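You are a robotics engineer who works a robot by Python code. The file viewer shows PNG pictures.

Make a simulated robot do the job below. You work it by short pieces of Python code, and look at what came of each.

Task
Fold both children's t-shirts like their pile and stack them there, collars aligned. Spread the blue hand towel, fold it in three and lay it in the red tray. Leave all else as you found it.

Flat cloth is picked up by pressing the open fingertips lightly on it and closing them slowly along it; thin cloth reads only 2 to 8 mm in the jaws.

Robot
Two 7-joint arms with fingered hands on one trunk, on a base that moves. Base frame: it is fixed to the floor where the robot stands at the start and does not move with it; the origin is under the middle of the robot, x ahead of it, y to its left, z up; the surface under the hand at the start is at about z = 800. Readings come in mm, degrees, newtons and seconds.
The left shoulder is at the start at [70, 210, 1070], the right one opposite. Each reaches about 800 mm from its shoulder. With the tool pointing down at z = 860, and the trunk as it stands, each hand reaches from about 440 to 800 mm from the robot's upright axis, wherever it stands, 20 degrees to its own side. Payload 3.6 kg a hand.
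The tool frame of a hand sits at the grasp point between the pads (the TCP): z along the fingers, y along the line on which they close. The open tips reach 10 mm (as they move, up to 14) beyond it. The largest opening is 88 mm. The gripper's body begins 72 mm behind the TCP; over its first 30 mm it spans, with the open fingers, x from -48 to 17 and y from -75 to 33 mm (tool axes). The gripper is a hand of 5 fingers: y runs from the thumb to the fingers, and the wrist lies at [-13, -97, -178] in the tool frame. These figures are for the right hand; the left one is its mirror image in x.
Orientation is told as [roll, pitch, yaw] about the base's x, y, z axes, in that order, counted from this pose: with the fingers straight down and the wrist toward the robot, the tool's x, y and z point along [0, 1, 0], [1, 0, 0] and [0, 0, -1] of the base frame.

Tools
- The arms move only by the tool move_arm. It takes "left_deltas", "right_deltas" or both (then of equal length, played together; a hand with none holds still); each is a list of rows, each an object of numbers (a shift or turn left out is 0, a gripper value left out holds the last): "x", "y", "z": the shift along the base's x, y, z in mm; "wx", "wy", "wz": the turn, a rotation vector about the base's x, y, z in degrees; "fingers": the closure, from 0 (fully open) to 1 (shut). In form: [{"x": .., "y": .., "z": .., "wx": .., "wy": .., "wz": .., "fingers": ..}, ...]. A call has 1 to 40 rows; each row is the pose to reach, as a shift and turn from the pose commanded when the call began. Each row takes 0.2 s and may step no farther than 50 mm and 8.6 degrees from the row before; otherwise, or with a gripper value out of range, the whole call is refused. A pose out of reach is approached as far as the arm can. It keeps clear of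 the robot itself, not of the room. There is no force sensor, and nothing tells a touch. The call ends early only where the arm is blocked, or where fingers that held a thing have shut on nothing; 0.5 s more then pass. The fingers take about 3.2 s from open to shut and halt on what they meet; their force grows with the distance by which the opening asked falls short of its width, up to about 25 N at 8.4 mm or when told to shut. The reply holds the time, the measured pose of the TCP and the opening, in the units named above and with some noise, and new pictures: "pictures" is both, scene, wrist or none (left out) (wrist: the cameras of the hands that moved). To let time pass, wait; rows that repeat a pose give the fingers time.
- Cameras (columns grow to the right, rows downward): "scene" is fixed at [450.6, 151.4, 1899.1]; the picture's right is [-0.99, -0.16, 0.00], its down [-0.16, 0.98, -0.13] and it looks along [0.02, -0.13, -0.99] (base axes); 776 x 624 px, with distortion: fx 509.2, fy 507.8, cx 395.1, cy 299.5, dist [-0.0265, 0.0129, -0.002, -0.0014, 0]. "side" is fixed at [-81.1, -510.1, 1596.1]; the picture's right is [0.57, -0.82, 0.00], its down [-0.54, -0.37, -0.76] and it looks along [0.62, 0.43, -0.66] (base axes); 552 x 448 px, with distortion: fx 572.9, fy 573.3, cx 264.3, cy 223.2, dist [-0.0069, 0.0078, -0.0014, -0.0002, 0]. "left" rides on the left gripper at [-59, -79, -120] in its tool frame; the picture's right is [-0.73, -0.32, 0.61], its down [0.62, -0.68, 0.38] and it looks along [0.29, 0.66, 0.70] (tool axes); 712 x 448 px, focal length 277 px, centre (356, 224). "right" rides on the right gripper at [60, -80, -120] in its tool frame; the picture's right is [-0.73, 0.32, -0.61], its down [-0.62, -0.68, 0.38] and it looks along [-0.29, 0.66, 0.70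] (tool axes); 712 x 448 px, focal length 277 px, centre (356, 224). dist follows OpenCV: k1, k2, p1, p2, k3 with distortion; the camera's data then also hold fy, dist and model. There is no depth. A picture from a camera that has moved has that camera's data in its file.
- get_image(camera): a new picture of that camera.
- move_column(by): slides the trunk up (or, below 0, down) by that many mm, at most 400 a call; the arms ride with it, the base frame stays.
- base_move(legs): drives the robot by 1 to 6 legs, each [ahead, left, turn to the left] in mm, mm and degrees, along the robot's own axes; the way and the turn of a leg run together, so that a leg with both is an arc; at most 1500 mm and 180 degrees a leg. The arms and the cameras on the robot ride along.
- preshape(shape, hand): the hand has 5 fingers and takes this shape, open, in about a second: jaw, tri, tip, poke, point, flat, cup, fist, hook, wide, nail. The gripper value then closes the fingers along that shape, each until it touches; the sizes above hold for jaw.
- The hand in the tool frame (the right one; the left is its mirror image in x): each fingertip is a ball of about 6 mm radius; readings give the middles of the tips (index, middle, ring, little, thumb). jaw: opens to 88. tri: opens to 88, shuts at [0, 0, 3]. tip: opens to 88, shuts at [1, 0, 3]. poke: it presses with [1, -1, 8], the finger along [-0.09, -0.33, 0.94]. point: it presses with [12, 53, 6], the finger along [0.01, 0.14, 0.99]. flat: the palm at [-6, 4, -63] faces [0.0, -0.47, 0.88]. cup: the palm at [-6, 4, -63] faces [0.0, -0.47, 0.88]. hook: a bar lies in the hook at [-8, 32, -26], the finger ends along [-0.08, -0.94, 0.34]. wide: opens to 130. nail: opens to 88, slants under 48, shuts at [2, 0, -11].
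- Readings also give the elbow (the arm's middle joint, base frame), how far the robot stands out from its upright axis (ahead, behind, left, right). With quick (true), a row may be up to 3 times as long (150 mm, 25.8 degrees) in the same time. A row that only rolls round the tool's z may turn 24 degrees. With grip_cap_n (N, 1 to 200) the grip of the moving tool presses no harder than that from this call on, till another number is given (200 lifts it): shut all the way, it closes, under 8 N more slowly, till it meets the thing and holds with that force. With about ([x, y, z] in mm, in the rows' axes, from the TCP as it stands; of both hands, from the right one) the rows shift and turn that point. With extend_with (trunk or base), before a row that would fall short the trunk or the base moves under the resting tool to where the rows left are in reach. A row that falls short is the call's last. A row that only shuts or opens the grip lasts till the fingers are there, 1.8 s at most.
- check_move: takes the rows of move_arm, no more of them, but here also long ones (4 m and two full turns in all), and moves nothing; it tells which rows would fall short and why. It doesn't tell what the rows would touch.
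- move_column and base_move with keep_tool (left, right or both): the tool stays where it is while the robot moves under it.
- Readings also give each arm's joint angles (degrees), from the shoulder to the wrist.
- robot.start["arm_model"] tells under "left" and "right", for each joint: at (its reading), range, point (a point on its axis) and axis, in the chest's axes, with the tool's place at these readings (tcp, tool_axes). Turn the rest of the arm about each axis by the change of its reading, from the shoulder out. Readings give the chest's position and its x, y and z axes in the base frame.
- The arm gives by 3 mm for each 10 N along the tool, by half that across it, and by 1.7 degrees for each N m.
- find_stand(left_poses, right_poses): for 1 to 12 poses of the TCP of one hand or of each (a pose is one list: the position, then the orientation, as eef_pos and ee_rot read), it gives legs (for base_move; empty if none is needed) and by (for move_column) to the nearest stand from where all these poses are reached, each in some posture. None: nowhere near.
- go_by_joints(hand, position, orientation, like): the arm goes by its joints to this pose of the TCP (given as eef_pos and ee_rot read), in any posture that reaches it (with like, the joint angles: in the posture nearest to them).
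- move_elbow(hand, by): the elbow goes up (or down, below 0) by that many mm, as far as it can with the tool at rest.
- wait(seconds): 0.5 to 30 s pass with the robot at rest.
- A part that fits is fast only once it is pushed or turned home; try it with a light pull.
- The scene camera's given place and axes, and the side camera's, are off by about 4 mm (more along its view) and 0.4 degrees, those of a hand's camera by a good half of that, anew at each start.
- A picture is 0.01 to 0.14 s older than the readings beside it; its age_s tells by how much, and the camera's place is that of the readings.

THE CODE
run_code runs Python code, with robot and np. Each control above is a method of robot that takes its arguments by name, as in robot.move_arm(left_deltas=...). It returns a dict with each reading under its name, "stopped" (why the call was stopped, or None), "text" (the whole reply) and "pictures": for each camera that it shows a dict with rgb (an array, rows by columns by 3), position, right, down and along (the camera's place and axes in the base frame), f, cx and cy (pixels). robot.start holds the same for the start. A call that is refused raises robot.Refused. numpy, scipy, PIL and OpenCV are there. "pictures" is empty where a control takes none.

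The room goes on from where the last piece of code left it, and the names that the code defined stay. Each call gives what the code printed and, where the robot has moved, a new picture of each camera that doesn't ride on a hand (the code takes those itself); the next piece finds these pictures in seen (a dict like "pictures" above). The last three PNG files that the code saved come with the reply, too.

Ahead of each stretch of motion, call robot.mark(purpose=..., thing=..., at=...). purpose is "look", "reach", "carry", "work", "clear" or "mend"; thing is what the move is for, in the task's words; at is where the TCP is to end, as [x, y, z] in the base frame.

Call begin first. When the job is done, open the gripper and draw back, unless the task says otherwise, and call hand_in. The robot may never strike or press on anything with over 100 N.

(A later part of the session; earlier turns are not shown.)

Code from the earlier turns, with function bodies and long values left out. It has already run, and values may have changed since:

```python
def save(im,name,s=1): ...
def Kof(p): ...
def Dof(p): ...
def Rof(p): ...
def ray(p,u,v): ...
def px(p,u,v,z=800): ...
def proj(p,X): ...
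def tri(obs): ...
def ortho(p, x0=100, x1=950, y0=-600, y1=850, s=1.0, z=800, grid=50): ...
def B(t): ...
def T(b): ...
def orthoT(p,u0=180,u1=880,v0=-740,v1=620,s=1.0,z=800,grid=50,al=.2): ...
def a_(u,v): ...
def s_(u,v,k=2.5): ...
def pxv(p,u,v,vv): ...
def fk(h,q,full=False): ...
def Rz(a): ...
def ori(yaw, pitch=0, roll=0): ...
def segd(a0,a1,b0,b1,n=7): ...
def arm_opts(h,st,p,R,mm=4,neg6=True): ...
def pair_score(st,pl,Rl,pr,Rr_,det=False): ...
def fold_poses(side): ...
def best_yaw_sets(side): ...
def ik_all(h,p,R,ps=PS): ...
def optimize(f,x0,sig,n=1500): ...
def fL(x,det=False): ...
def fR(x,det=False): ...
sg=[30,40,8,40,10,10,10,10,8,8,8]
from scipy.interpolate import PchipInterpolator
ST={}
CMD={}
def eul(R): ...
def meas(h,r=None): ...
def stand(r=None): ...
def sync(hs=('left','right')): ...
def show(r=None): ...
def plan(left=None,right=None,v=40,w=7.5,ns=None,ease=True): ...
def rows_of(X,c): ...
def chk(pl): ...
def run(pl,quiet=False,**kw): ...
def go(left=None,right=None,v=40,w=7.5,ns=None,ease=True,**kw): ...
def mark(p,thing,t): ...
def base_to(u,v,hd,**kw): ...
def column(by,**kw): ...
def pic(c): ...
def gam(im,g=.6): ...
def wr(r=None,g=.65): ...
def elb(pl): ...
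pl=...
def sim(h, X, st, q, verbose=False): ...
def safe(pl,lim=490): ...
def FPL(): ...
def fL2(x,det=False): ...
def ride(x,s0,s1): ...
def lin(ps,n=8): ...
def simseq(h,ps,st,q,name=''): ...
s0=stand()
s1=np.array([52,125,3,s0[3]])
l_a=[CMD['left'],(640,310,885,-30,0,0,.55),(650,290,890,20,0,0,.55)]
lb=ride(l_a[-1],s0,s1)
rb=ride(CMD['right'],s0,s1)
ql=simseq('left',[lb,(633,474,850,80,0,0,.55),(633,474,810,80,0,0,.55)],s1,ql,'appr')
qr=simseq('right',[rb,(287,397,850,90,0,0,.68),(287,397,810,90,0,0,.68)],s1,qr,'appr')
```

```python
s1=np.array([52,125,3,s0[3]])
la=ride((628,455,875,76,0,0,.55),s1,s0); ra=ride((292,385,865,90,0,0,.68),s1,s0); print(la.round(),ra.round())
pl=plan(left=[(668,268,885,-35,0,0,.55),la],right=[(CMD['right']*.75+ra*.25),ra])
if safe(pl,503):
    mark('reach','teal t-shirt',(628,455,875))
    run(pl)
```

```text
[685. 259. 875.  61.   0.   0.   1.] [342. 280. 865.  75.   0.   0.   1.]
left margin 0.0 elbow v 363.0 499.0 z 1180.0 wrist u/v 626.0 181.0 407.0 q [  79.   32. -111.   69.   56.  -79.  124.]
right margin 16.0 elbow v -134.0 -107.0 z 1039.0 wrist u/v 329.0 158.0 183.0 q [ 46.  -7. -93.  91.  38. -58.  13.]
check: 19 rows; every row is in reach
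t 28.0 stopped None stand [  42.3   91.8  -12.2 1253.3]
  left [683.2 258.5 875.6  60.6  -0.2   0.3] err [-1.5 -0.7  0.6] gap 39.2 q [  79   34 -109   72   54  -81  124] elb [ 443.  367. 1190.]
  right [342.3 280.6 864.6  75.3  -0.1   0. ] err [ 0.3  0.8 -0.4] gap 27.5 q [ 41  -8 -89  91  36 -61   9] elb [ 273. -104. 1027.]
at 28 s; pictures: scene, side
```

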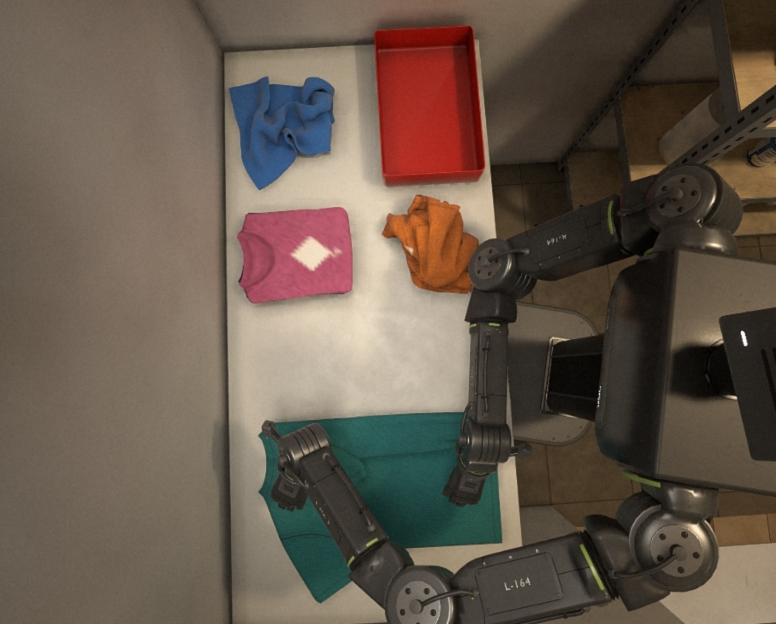

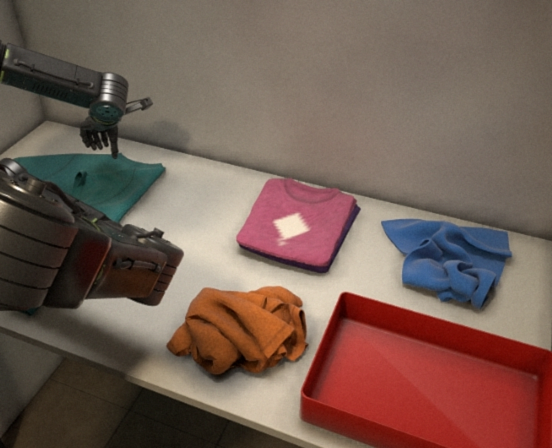

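```python
s0=stand(); s1=np.array([54,112,2,s0[3]])
print('elbow after',ride(np.r_[T(ST['r']['left_elbow']),0,0,0,0],s0,s1)[:3].round())
ql=simseq('left',[ride(CMD['left'],s0,s1),(633,474,840,78,0,0,.55),(633,474,810,78,0,0,.55)],s1,ST['r']['left_joint angles'],'appr')
simseq('left',[(633,448,810,78,0,0,1),(633,337,900,70,-18,0,1),(633,230,822,58,-28,0,1),(633,185,824,55,-28,0,1)],s1,ql,'fold')
mark('reach','teal t-shirt',(630,440,875))
base_to(*s1[:3])
l1,r1=pic('left'),pic('right')
save(gam(orthoT(r1,220,420,300,500,4,z=802,grid=20)),'a.png');save(gam(orthoT(l1,520,720,370,570,4,z=802,grid=20)),'b.png')
```

```text
elbow after [ 375.  477. 1190.]
appr left margin 2.0 elb v 463.0 480.0 end [ 369.  463. 1147.] wrist v 382.0 q [  70.   30. -108.   55.   53.  -71.  121.]
fold left margin 6.0 elb v 338.0 470.0 end [ 408.  338. 1163.] wrist v 356.0 q [  75.    5. -114.   47.   87.  -63.  100.]
t 29.7 stopped None stand [  54.2  107.2    2.3 1253.3]
  left [633.4 431.1 875.5  74.7  -0.3   0.3] err [0. 0. 0.] gap 39.2 q [  79   34 -109   72   54  -81  124] elb [ 373.  477. 1190.]
  right [297.4 368.8 864.4  89.5  -0.2   0. ] err [0. 0. 0.] gap 27.5 q [ 41  -8 -89  91  36 -61   9] elb [ 325.  -22. 1027.]
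at 30 s; pictures: scene, side, a.png, b.png
```

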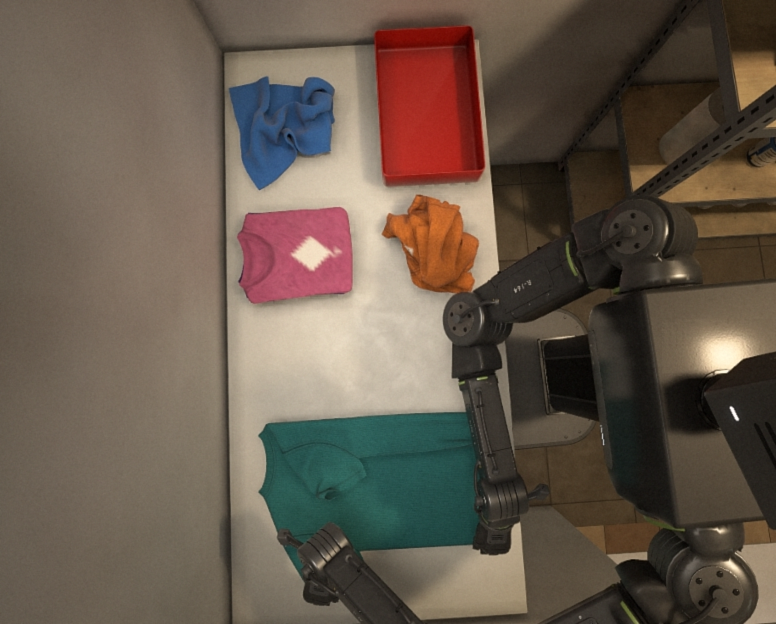

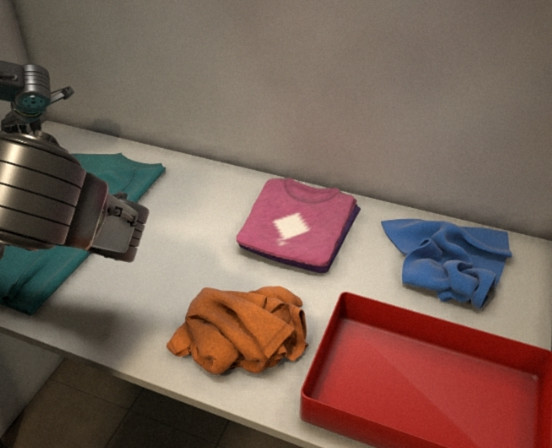

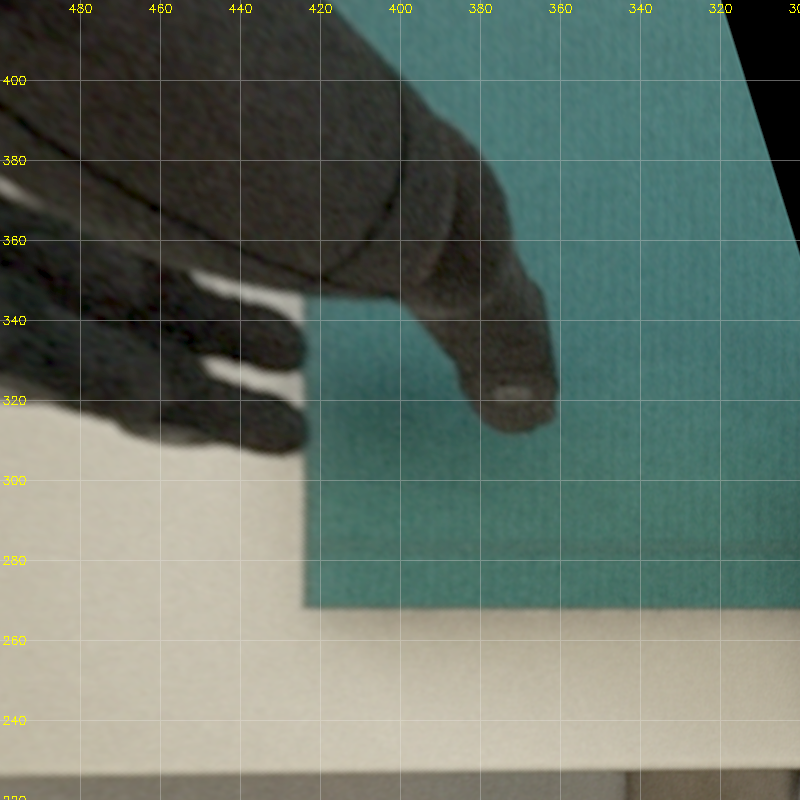

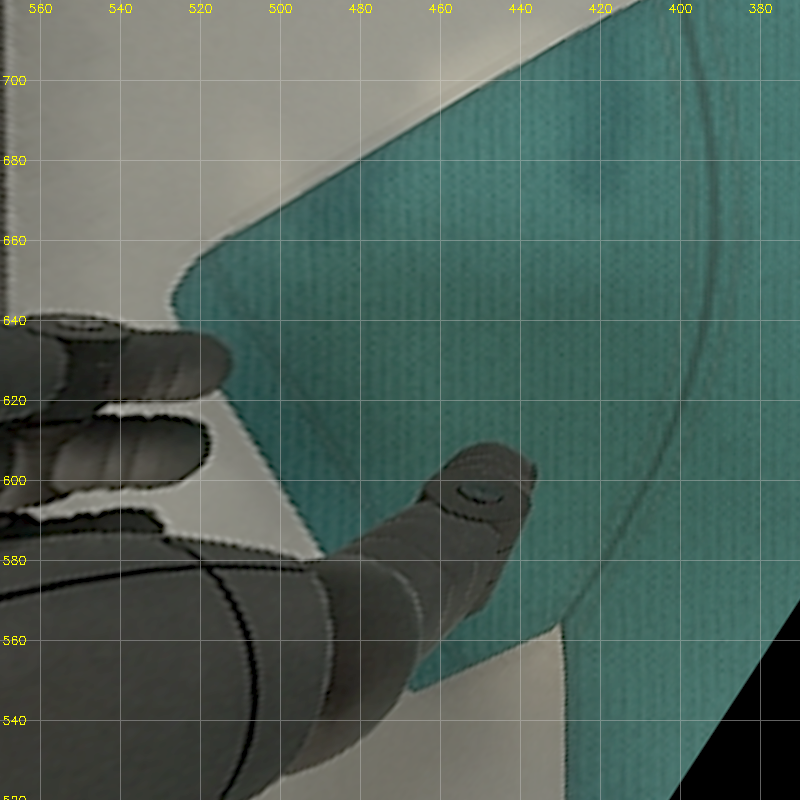

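```python
pl=plan(left=[(632,476,835,78,0,0,.55),(632,479,817,78,0,0,.55),(632,479,809.5,78,0,0,.55)],right=[(284,398,835,90,0,0,.68),(283,400,817,90,0,0,.68),(283,400,809,90,0,0,.68)],v=[30,15,8])
if safe(pl):
    mark('reach','teal t-shirt',(632,479,809))
    r=run(pl); print(r['left_fingertips'],r['right_fingertips'])
```

```text
left margin 3.0 elbow v 462.0 476.0 z 1147.0 wrist u/v 599.0 355.0 387.0 q [  69.   30. -108.   54.   53.  -71.  120.]
right margin 9.0 elbow v -11.0 13.0 z 1025.0 wrist u/v 305.0 281.0 303.0 q [ 38. -14. -94.  75.  35. -50.   7.]
check: 6 rows; every row is in reach
t 31.8 stopped None stand [  54.2  107.2    2.3 1254.1]
  left [631.9 478.1 811.4  77.9   0.2   0.2] err [-0.1 -0.9  1.9] gap 39.6 q [  74   30 -118   57   59  -68  124] elb [ 375.  461. 1164.]
  right [282.5 399.9 811.7  90.    0.3  -0.1] err [-0.5 -0.1  2.7] gap 27.7 q [  44  -15 -101   76   38  -47   14] elb [ 324.   15. 1043.]
[[-5.1, 26.1, 3.1], [8.7, 25.8, 3.2], [22.9, 26.2, -0.5], [35.7, 28.2, -10.0], [-0.1, -26.0, 2.1]] [[4.8, 19.2, 3.8], [-9.8, 19.7, 4.0], [-23.5, 22.1, -0.3], [-35.9, 22.7, -10.0], [-0.2, -21.4, 3.2]]
at 32 s; pictures: scene, side
```

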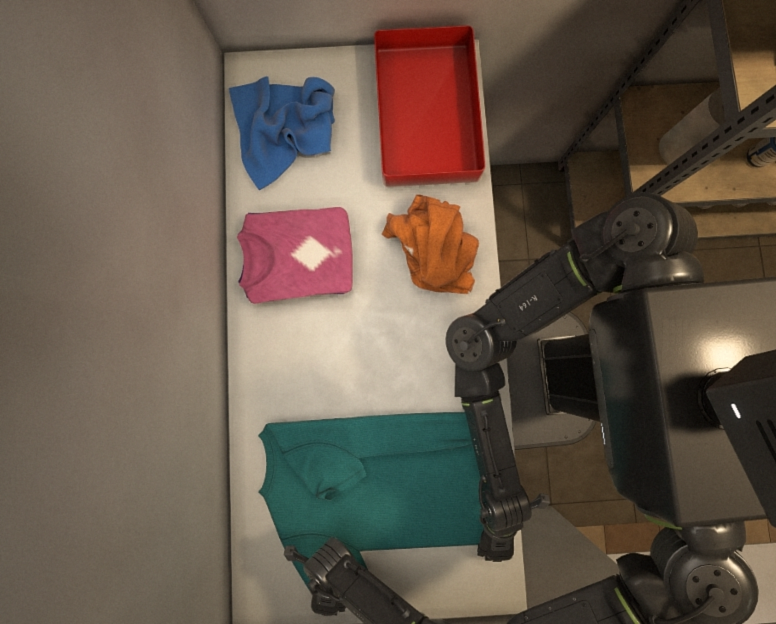

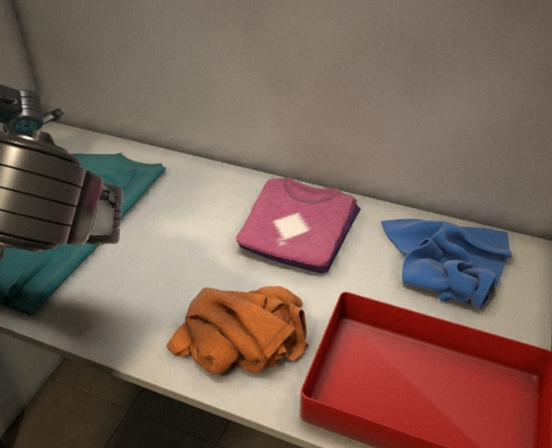

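```python
def pinch(shift,n=9,dz=0,**kw):
    # shift: {hand: mm along tool y (horizontal)}; the hand's shift leads the fingers by a row
    pl={}
    for h,s in shift.items():
        c=CMD[h]; X=np.tile(c,(n+1,1)); a=np.radians(c[3]); k=np.arange(1,n+2)
        sp=np.clip((k+.3)/(n-.5),0,1); X[:,0]+=s*np.cos(a)*sp; X[:,1]+=s*np.sin(a)*sp; X[:,2]+=(dz[h] if isinstance(dz,dict) else dz)*sp
        X[:,6]=c[6]+(1-c[6])*np.clip((k-.5)/n,0,1); X[-1,6]=1; pl[h]=X
    r=run(pl,pictures='wrist',**kw)
    for h in shift: print(h,r[h+'_fingertips'])
    return r
mark('work','teal t-shirt',(627,454,809))
r=pinch(dict(left=-27,right=-20)); wr(r)
save(orthoT(pic('scene'),200,850,-120,600,1.6,z=803),'a.png')
```

```text
t 34.8 stopped None stand [  54.2  107.2    2.3 1253.3]
  left [626.3 451.8 809.8  77.9  -0.    0.2] err [-0.1 -0.8  0.3] gap 0.4 q [  74   29 -118   60   58  -71  128] elb [ 378.  455. 1164.]
  right [282.5 379.9 811.7  90.    0.4   0. ] err [-0.5 -0.1  2.7] gap 2.4 q [ 37 -10 -93  82  33 -52   8] elb [ 305.  -11. 1015.]
left [[-6.5, -3.2, -0.9], [9.5, 0.9, -0.1], [24.4, 2.7, 1.5], [35.3, 3.6, -10.3], [-0.9, 15.4, -8.2]]
right [[4.5, 7.7, 3.5], [-10.1, 7.1, 3.5], [-23.4, 2.8, -0.3], [-35.2, 4.1, -10.3], [0.0, 1.2, -1.1]]
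at 37 s; pictures: scene, side, w.png, a.png
```

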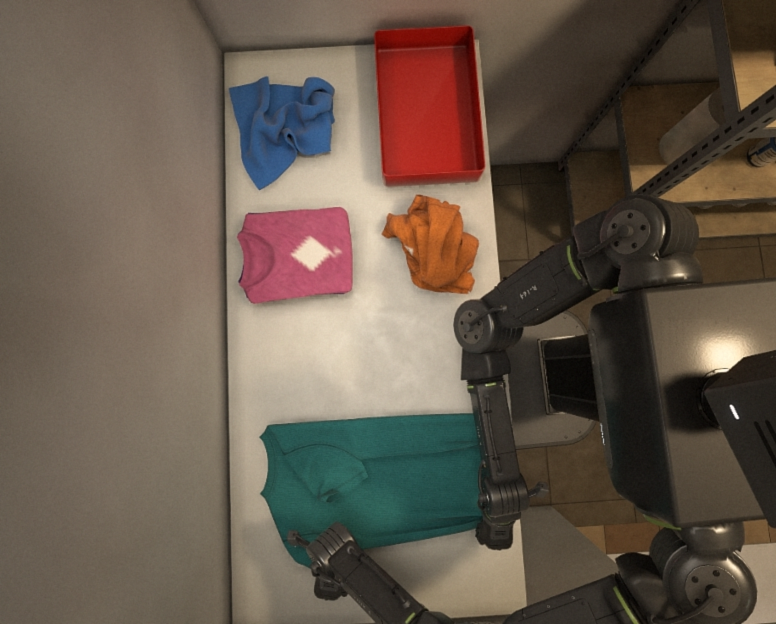

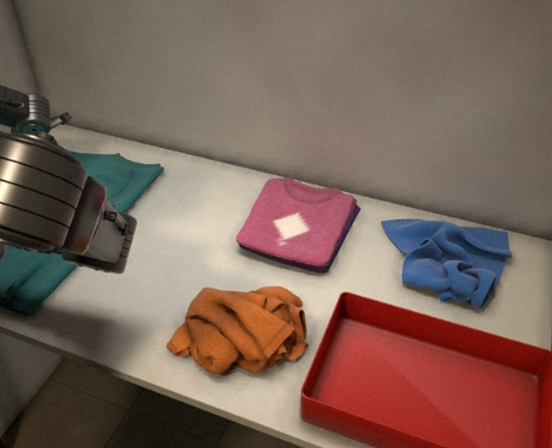

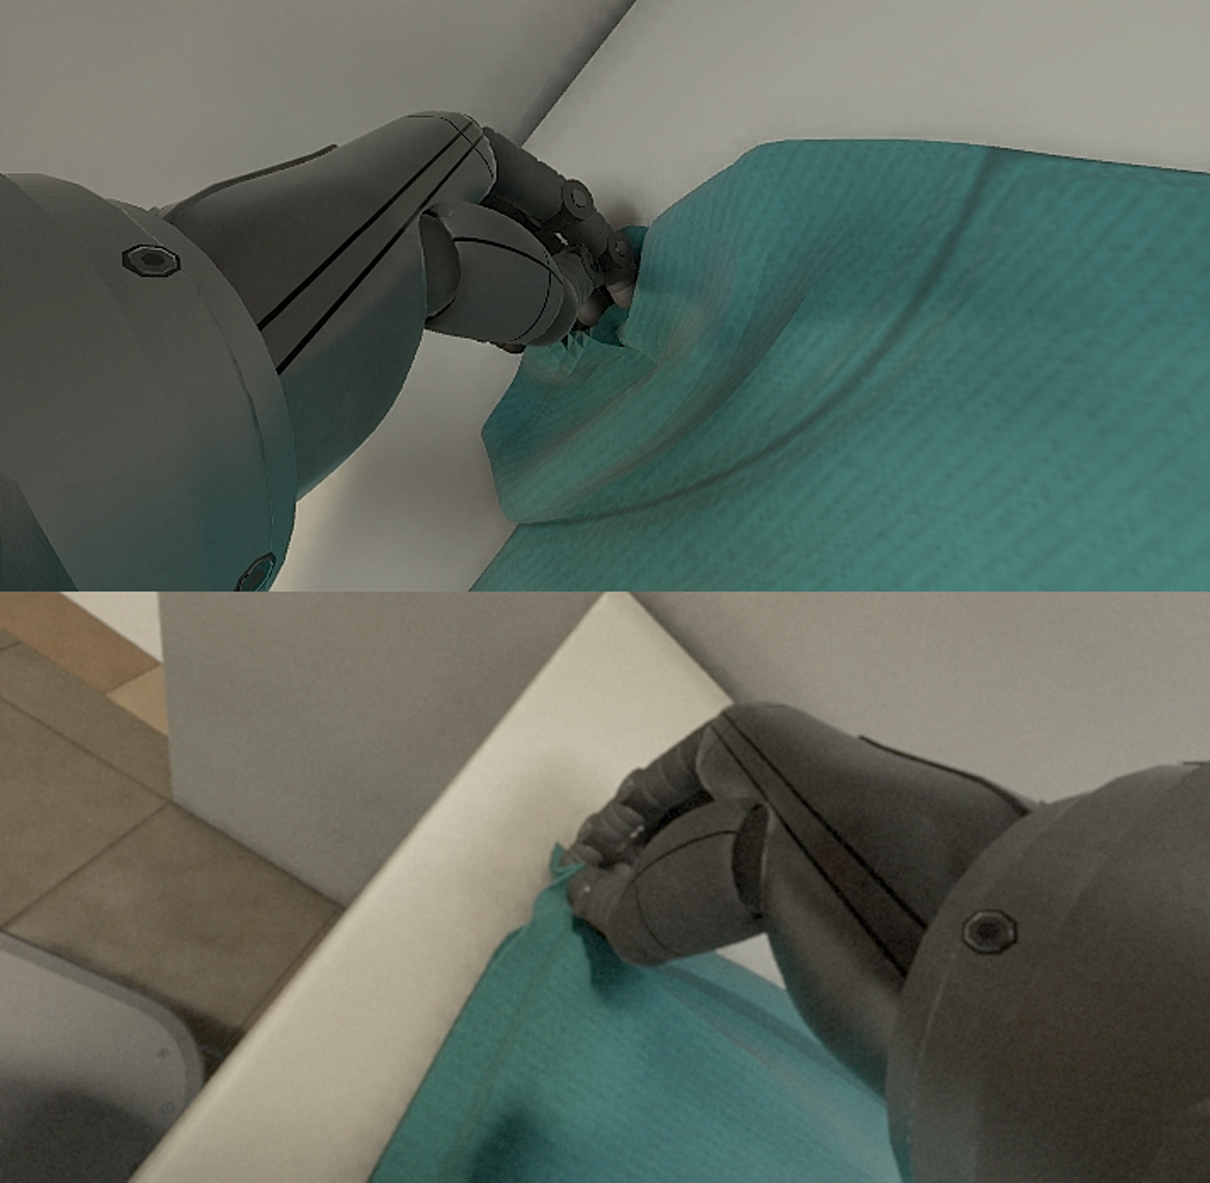

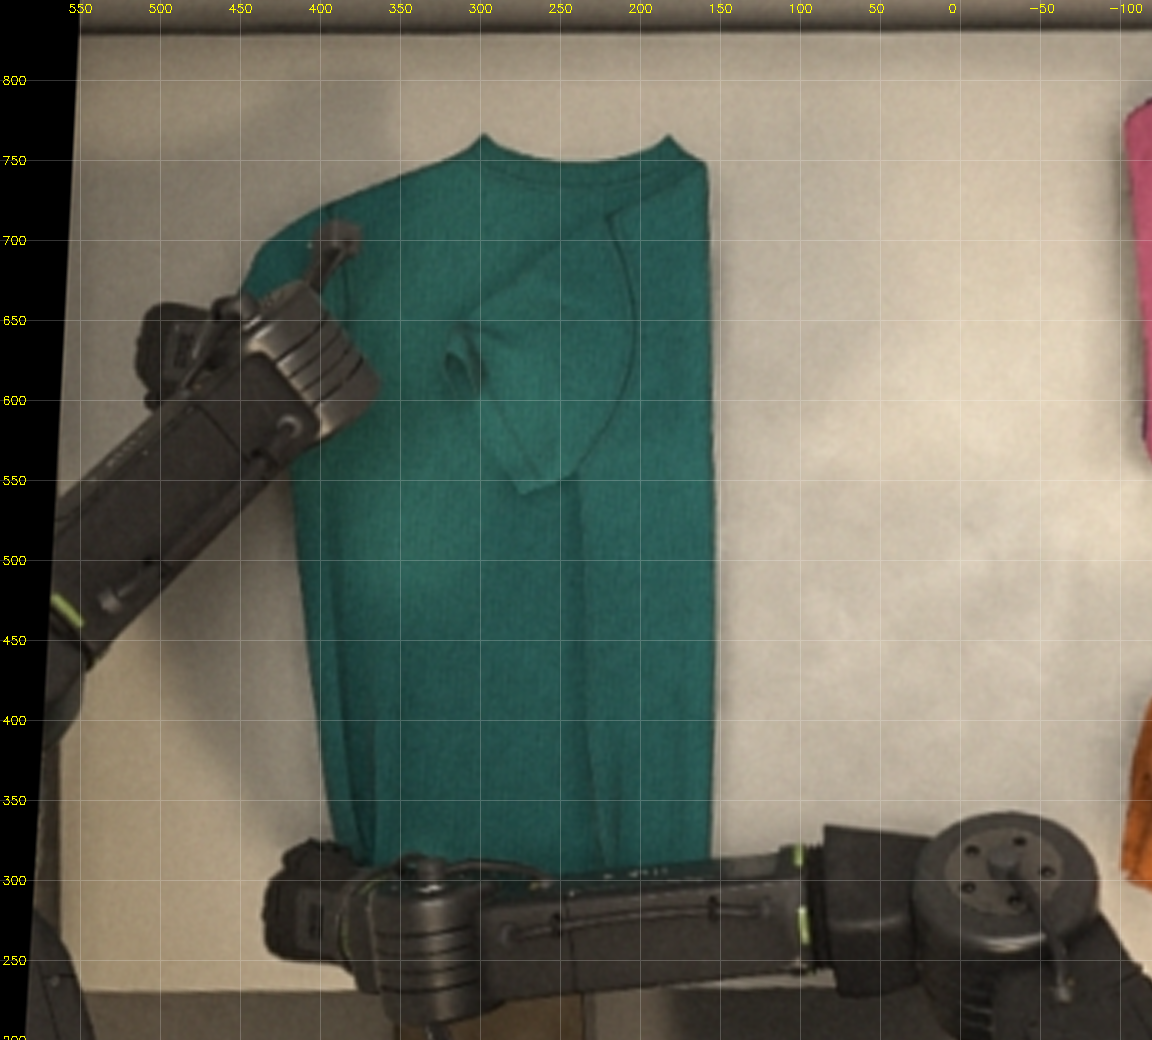

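```python
pl=plan(left=[(628,438,850,77,-4,0,1)],right=[(284,374,828,90,0,0,1)],v=20)
if safe(pl):
    mark('work','teal t-shirt',(628,438,850))
    r=run(pl,pictures='wrist'); wr(r); print(r['left_fingertips'])
```

```text
left margin 9.0 elbow v 456.0 469.0 z 1165.0 wrist u/v 597.0 359.0 360.0 q [  80.   31. -117.   66.   63.  -72.  124.]
right margin 13.0 elbow v -15.0 -9.0 z 1020.0 wrist u/v 297.0 277.0 282.0 q [ 39.  -9. -93.  85.  35. -55.   8.]
check: 4 rows; every row is in reach
t 39.2 stopped None stand [  54.2  107.2    2.3 1253.3]
  left [627.6 437.8 850.4  77.   -3.9   0.1] err [-0.4 -0.2  0.4] gap 0.0 q [  79   33 -115   69   60  -74  125] elb [ 375.  475. 1189.]
  right [284.2 373.3 828.4  90.    0.2  -0.1] err [ 0.2 -0.7  0.4] gap 1.3 q [ 38  -9 -92  86  33 -55   9] elb [ 312.  -18. 1018.]
[[-3.4, -4.5, -1.3], [9.7, 2.4, 0.5], [24.4, 2.7, 1.5], [35.6, 3.9, -10.6], [1.8, 15.2, -8.2]]
at 40 s; pictures: scene, side, w.png
```

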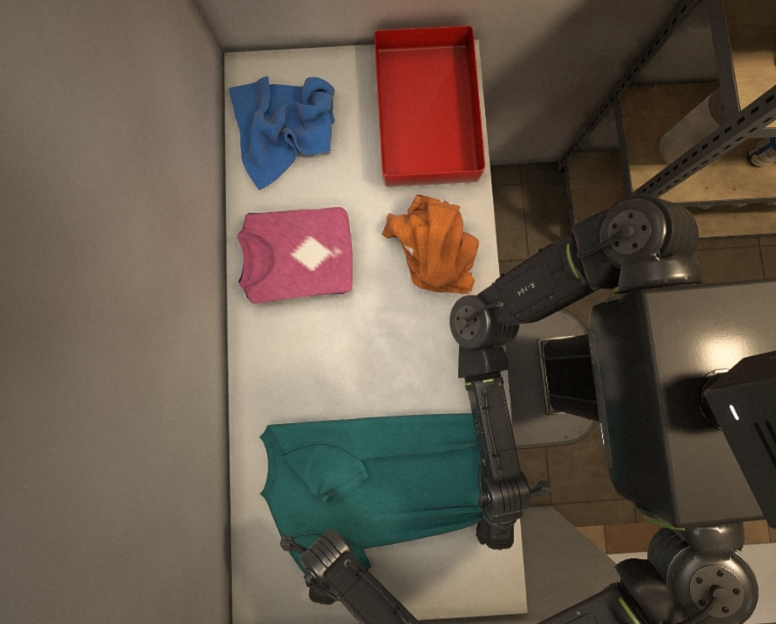

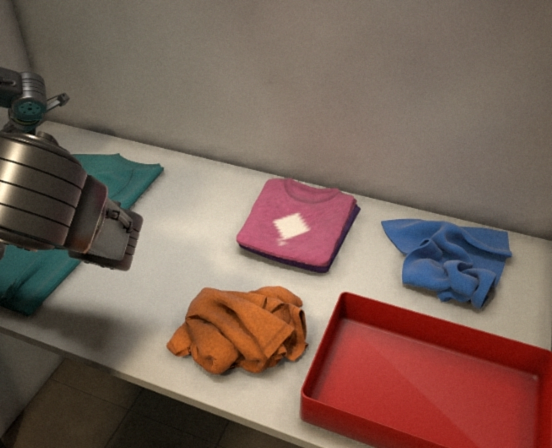

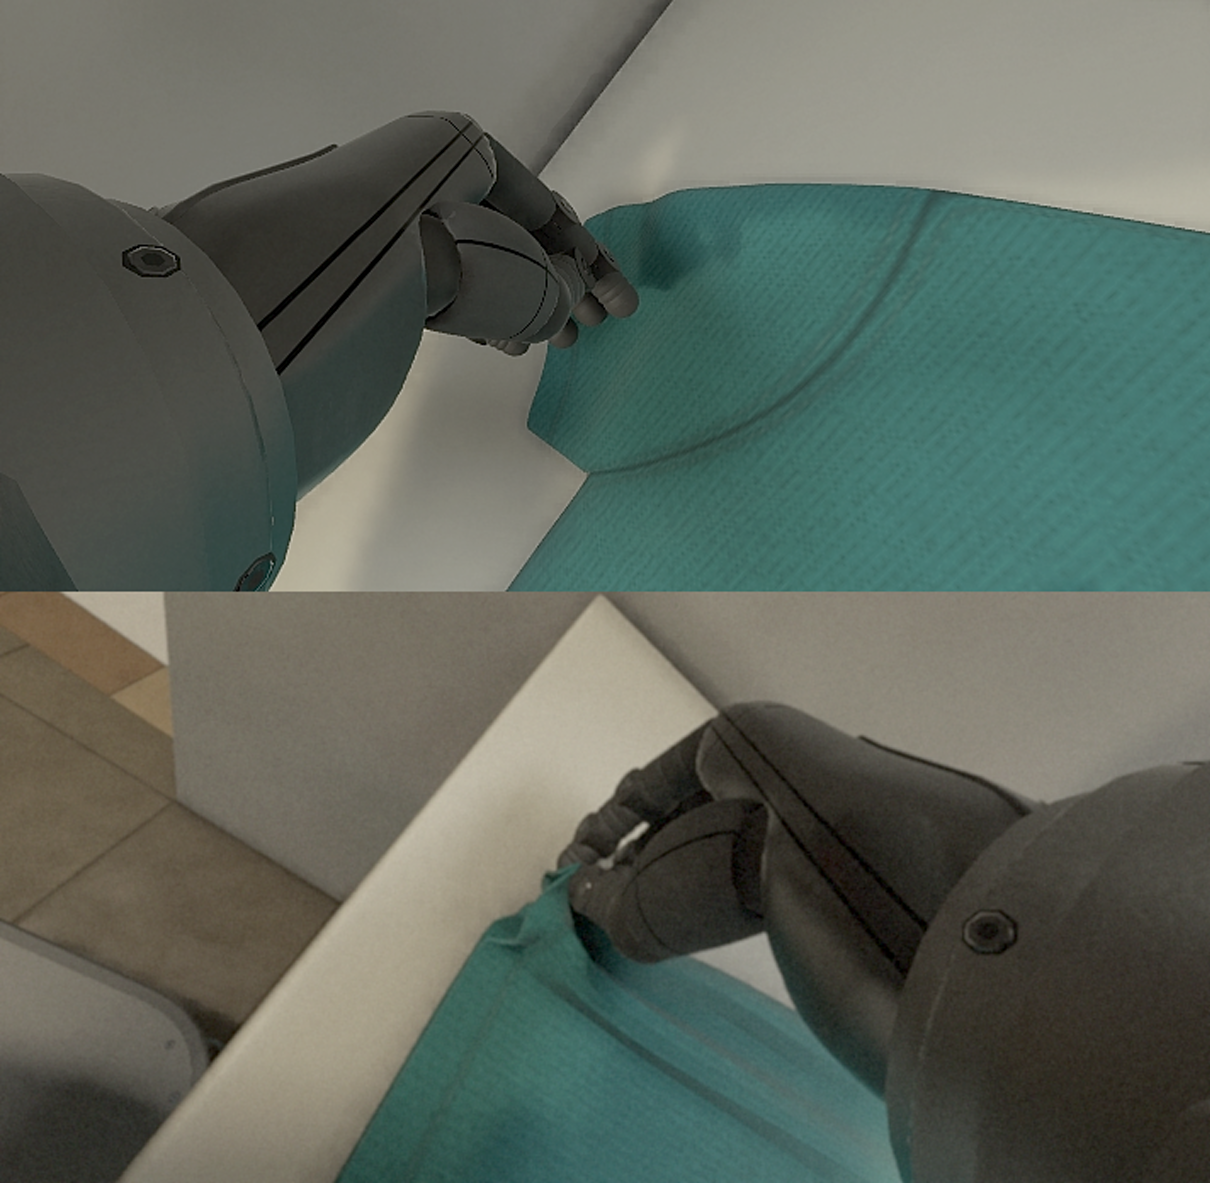

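```python
l1=r['pictures']['left']
save(gam(orthoT(l1,520,760,340,570,4,z=804,grid=20)),'b.png')
```

```text
at 40 s; pictures: b.png
```

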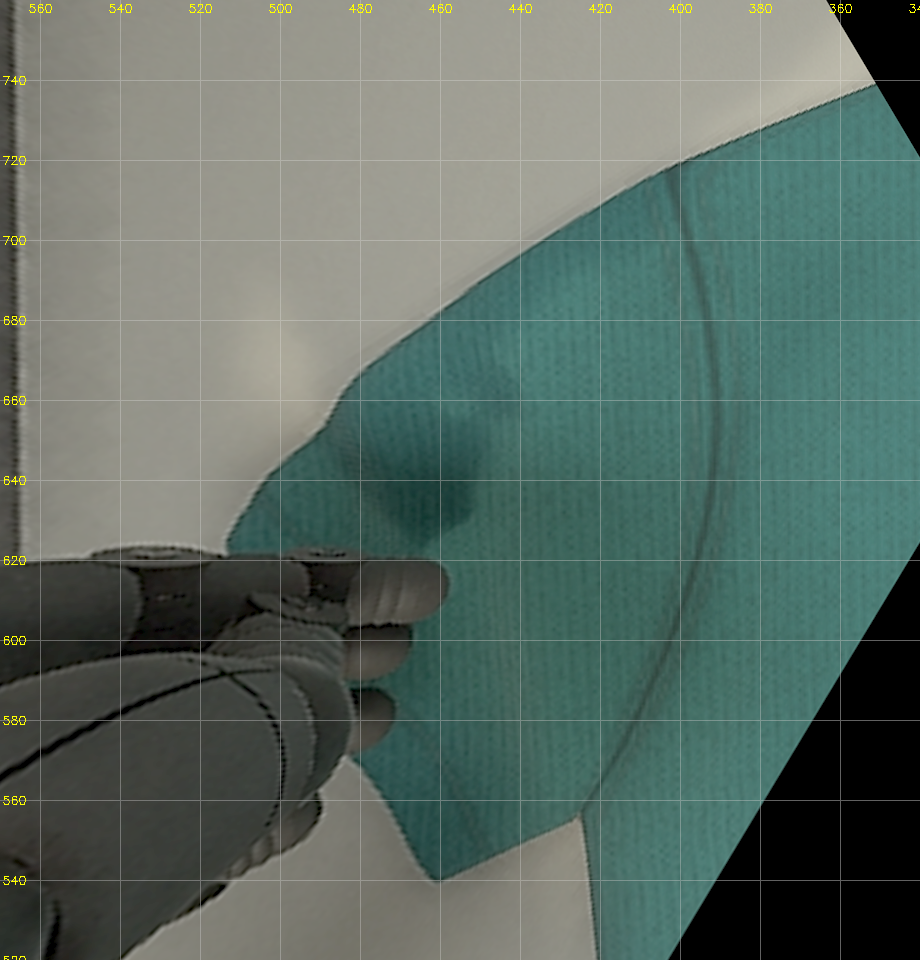

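```python
pl=plan(left=[(621,466,830,80,2,0,.48),(621,468,816,80,2,0,.48),(621,468,808.5,80,2,0,.48)],v=[20,12,8])
if safe(pl):
    mark('mend','teal t-shirt',(621,468,808))
    r=run(pl); print(r['left_fingertips'])
    r=pinch(dict(left=-24),n=10,grip_cap_n=10); wr(r)
```

```text
left margin 6.0 elbow v 457.0 470.0 z 1156.0 wrist u/v 596.0 359.0 369.0 q [  72.   29. -116.   58.   56.  -72.  127.]
check: 12 rows; every row is in reach
t 44.9 stopped None stand [  54.2  107.2    2.3 1253. ]
  left [621.2 466.6 811.5  80.2   1.8  -0.2] err [ 0.2 -1.4  3. ] gap 44.9 q [  74   30 -118   61   57  -72  130] elb [ 375.  461. 1164.]
  right [283.5 373.  828.4  90.    0.2  -0.1] err [-0.5 -1.   0.4] gap 1.3 q [ 38  -9 -92  86  33 -55   9] elb [ 312.  -18. 1017.]
[[-4.7, 28.1, 3.6], [10.5, 29.2, 3.1], [22.6, 29.0, -0.5], [35.5, 31.8, -10.1], [0.3, -29.6, 1.8]]
t 48.2 stopped None stand [  54.2  107.2    2.3 1252.9]
  left [617.1 443.4 810.9  80.2   2.1  -0.3] err [ 0.2 -1.   2.4] gap 8.1 q [  74   28 -117   63   56  -75  133] elb [ 379.  454. 1162.]
  right [283.6 373.2 828.4  90.    0.2  -0.1] err [-0.4 -0.8  0.4] gap 1.3 q [ 38  -9 -92  86  33 -55   9] elb [ 312.  -18. 1017.]
left [[-4.6, 9.4, 2.4], [8.4, 9.3, 1.9], [23.0, 4.9, 1.0], [35.6, 7.3, -11.7], [-0.7, -4.0, 1.5]]
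at 49 s; pictures: scene, side, w.png
```

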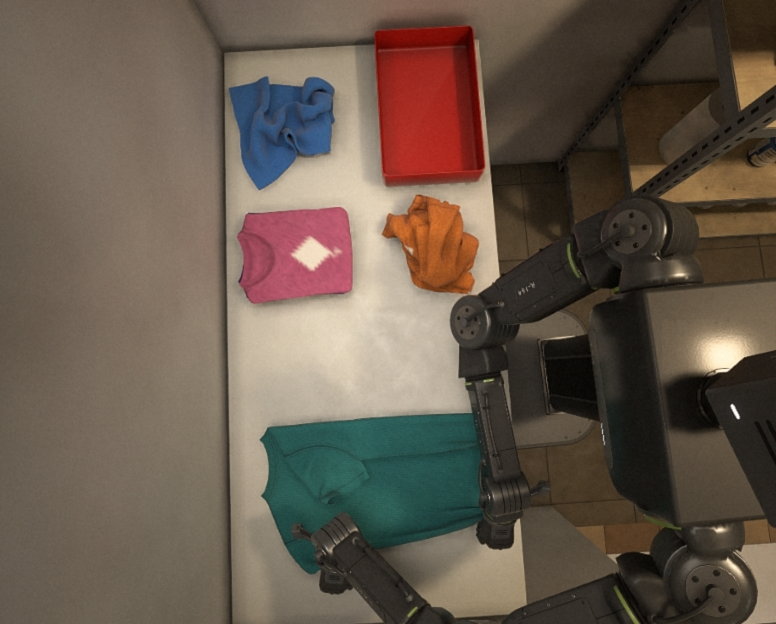

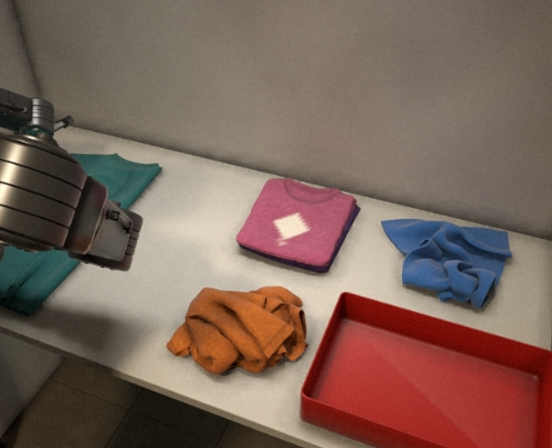

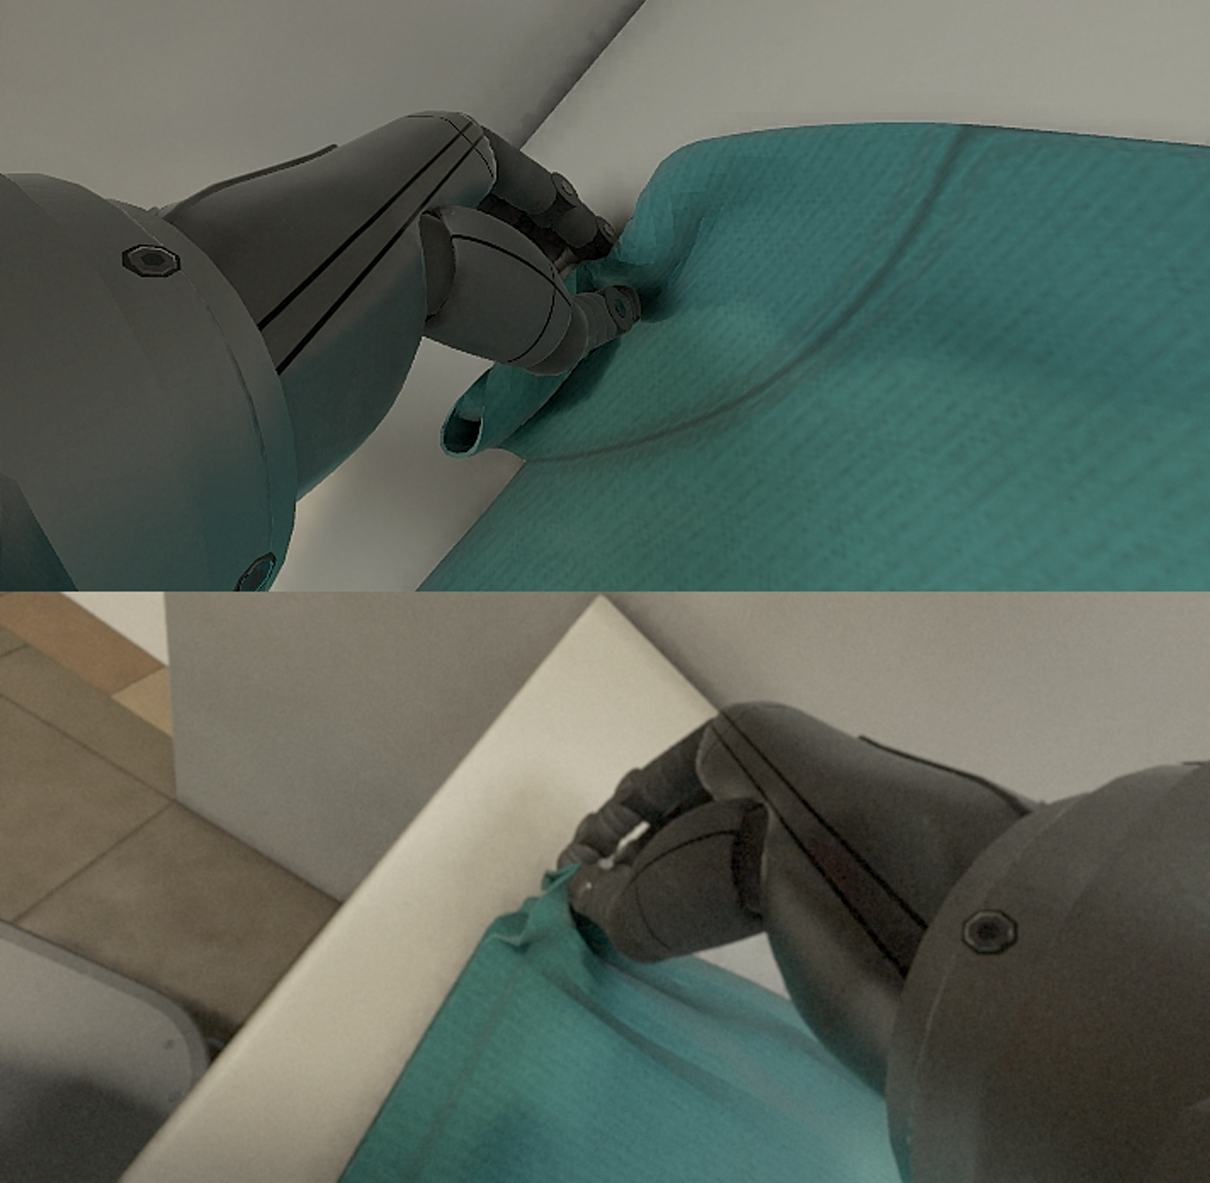

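```python
pl=plan(left=[(620,425,852,78,-3,0,1),(621,355,888,72,-12,0,1),(622,305,856,66,-18,0,1),(622,290,830,64,-20,0,1)],
        right=[(284,362,840,90,2,0,1),(284,342,847,90,5,0,1),(284,322,836,90,8,0,1),(284,313,824,90,10,0,1)],v=25)
if safe(pl):
    mark('work','teal t-shirt',(622,290,830))
    r=run(pl,pictures='wrist'); wr(r)
    save(orthoT(pic('scene'),200,850,-120,600,1.6,z=803),'a.png')
```

```text
left margin 6.0 elbow v 415.0 468.0 z 1169.0 wrist u/v 597.0 268.0 346.0 q [  80.   20. -119.   65.   77.  -63.  116.]
right margin 15.0 elbow v -105.0 -19.0 z 1002.0 wrist u/v 297.0 187.0 272.0 q [ 35.   8. -92. 100.  30. -44.   8.]
check: 10 rows; every row is in reach
t 55.9 stopped None stand [  54.2  107.2    2.3 1253.7]
  left [622.3 289.1 830.3  64.  -19.7  -0.1] err [ 0.3 -0.9  0.3] gap 5.5 q [  79   22 -116   67   74  -65  118] elb [ 398.  422. 1184.]
  right [283.8 312.1 824.3  90.   10.   -0.2] err [-0.2 -0.9  0.3] gap 0.9 q [ 34   8 -92 101  28 -45   8] elb [ 305. -107. 1000.]
at 57 s; pictures: scene, side, w.png, a.png
```

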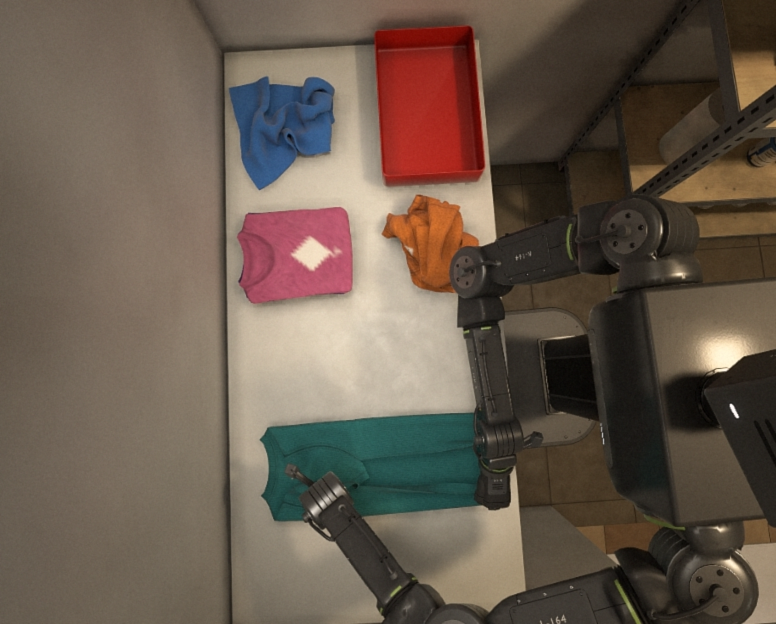

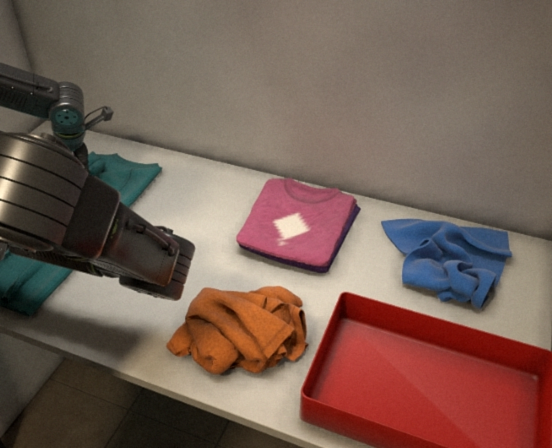

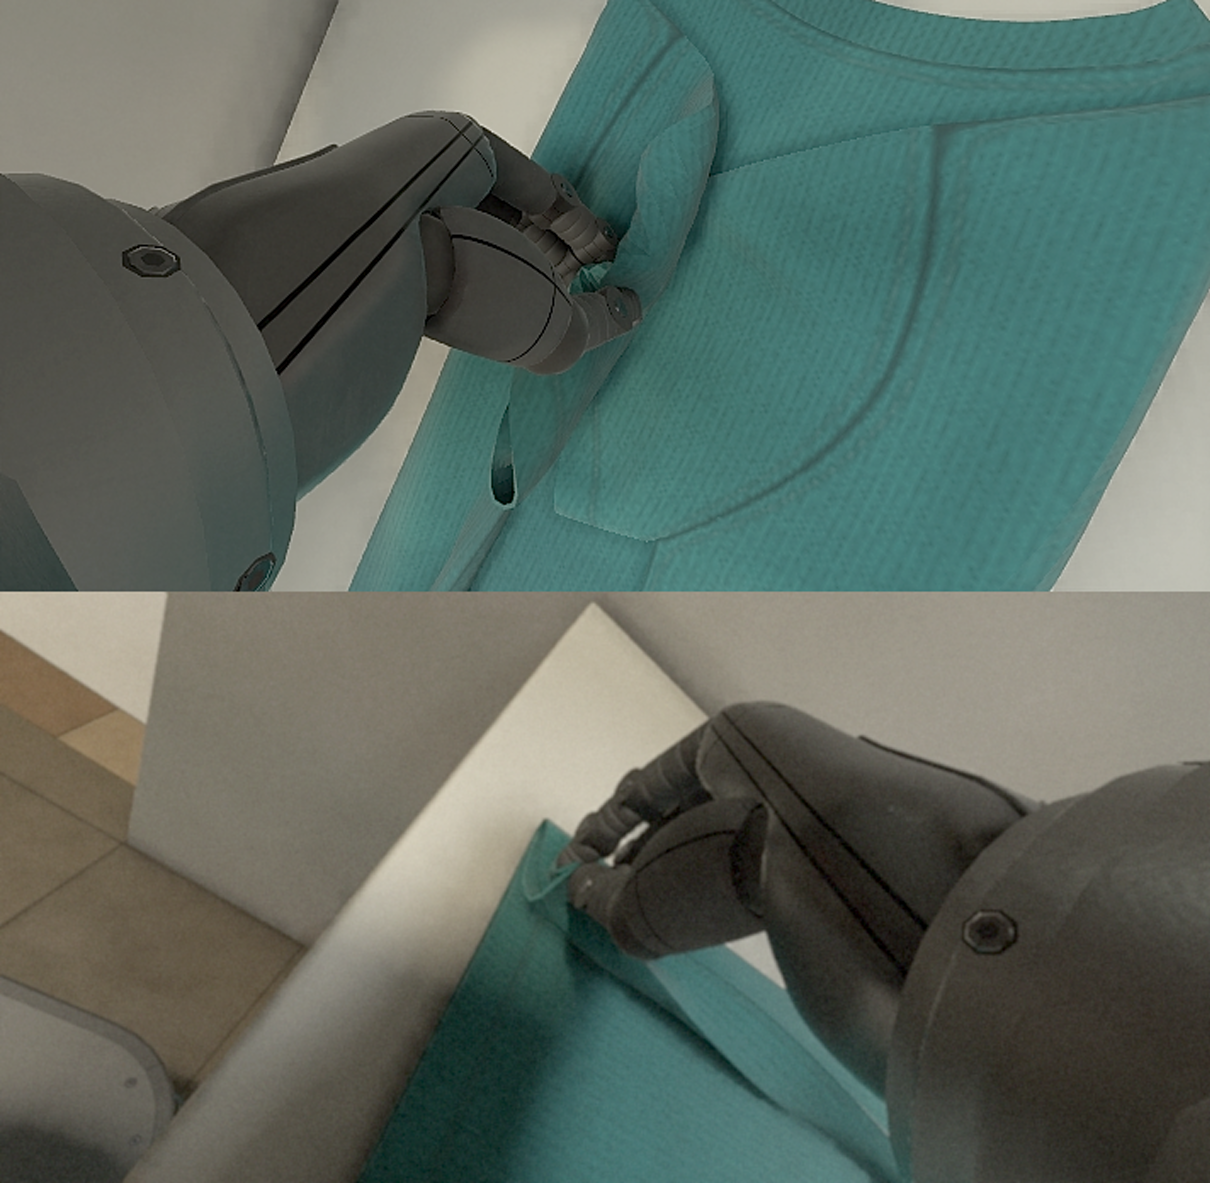

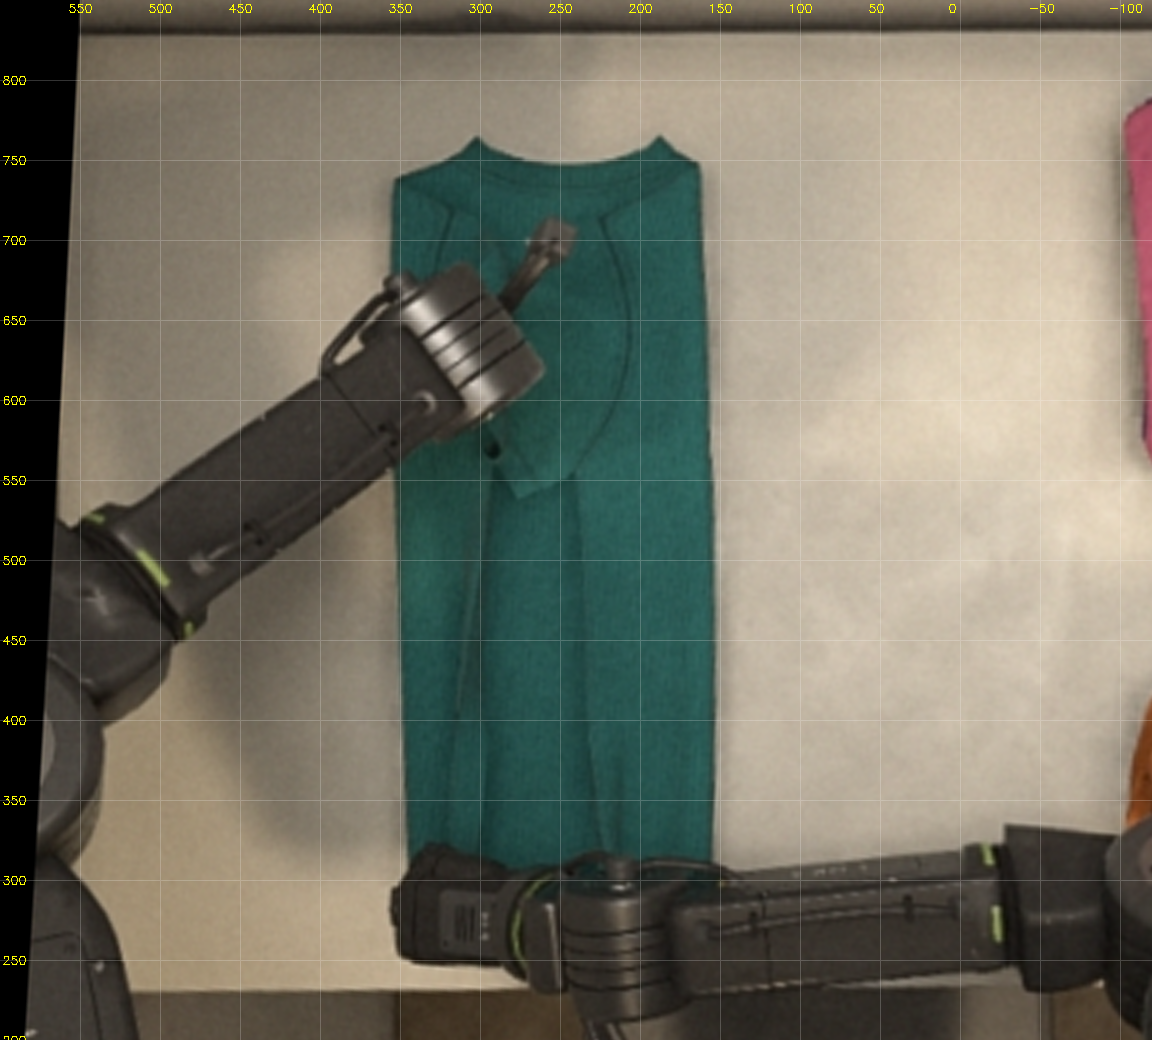

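```python
pl=plan(left=[(622,276,828,64,-16,0,1),(622,272,831,64,-8,0,.65),(620,226,830,58,-6,0,.62),(600,205,880,45,-6,0,.55)],
        right=[(284,310,822,90,10,0,1),(284,308,821,90,4,0,.7),(286,270,821,90,0,0,.68),(300,235,875,80,0,0,.6)],v=[12,20,20,25])
if safe(pl):
    mark('clear','teal t-shirt',(600,205,880))
    r=run(pl,pictures='wrist'); wr(r)
    save(orthoT(pic('scene'),200,850,-120,600,1.6,z=803),'a.png')
```

```text
left margin 9.0 elbow v 351.0 407.0 z 1182.0 wrist u/v 595.0 157.0 255.0 q [  90.   10. -127.   82.   66.  -69.  127.]
right margin 14.0 elbow v -152.0 -94.0 z 1002.0 wrist u/v 299.0 137.0 198.0 q [ 36.  17. -86. 119.  28. -67.  18.]
check: 13 rows; every row is in reach
t 60.5 stopped None stand [  54.2  107.2    2.3 1253.8]
  left [599.8 204.3 880.3  45.1  -5.6  -0. ] err [-0.2 -0.7  0.3] gap 38.3 q [  87   13 -121   84   60  -75  126] elb [ 417.  378. 1221.]
  right [300.3 233.4 875.6  80.1  -0.1   0.1] err [ 0.3 -1.6  0.6] gap 34.1 q [ 38  17 -87 120  27 -67  20] elb [ 318. -153. 1015.]
at 60 s; pictures: scene, side, w.png, a.png
```

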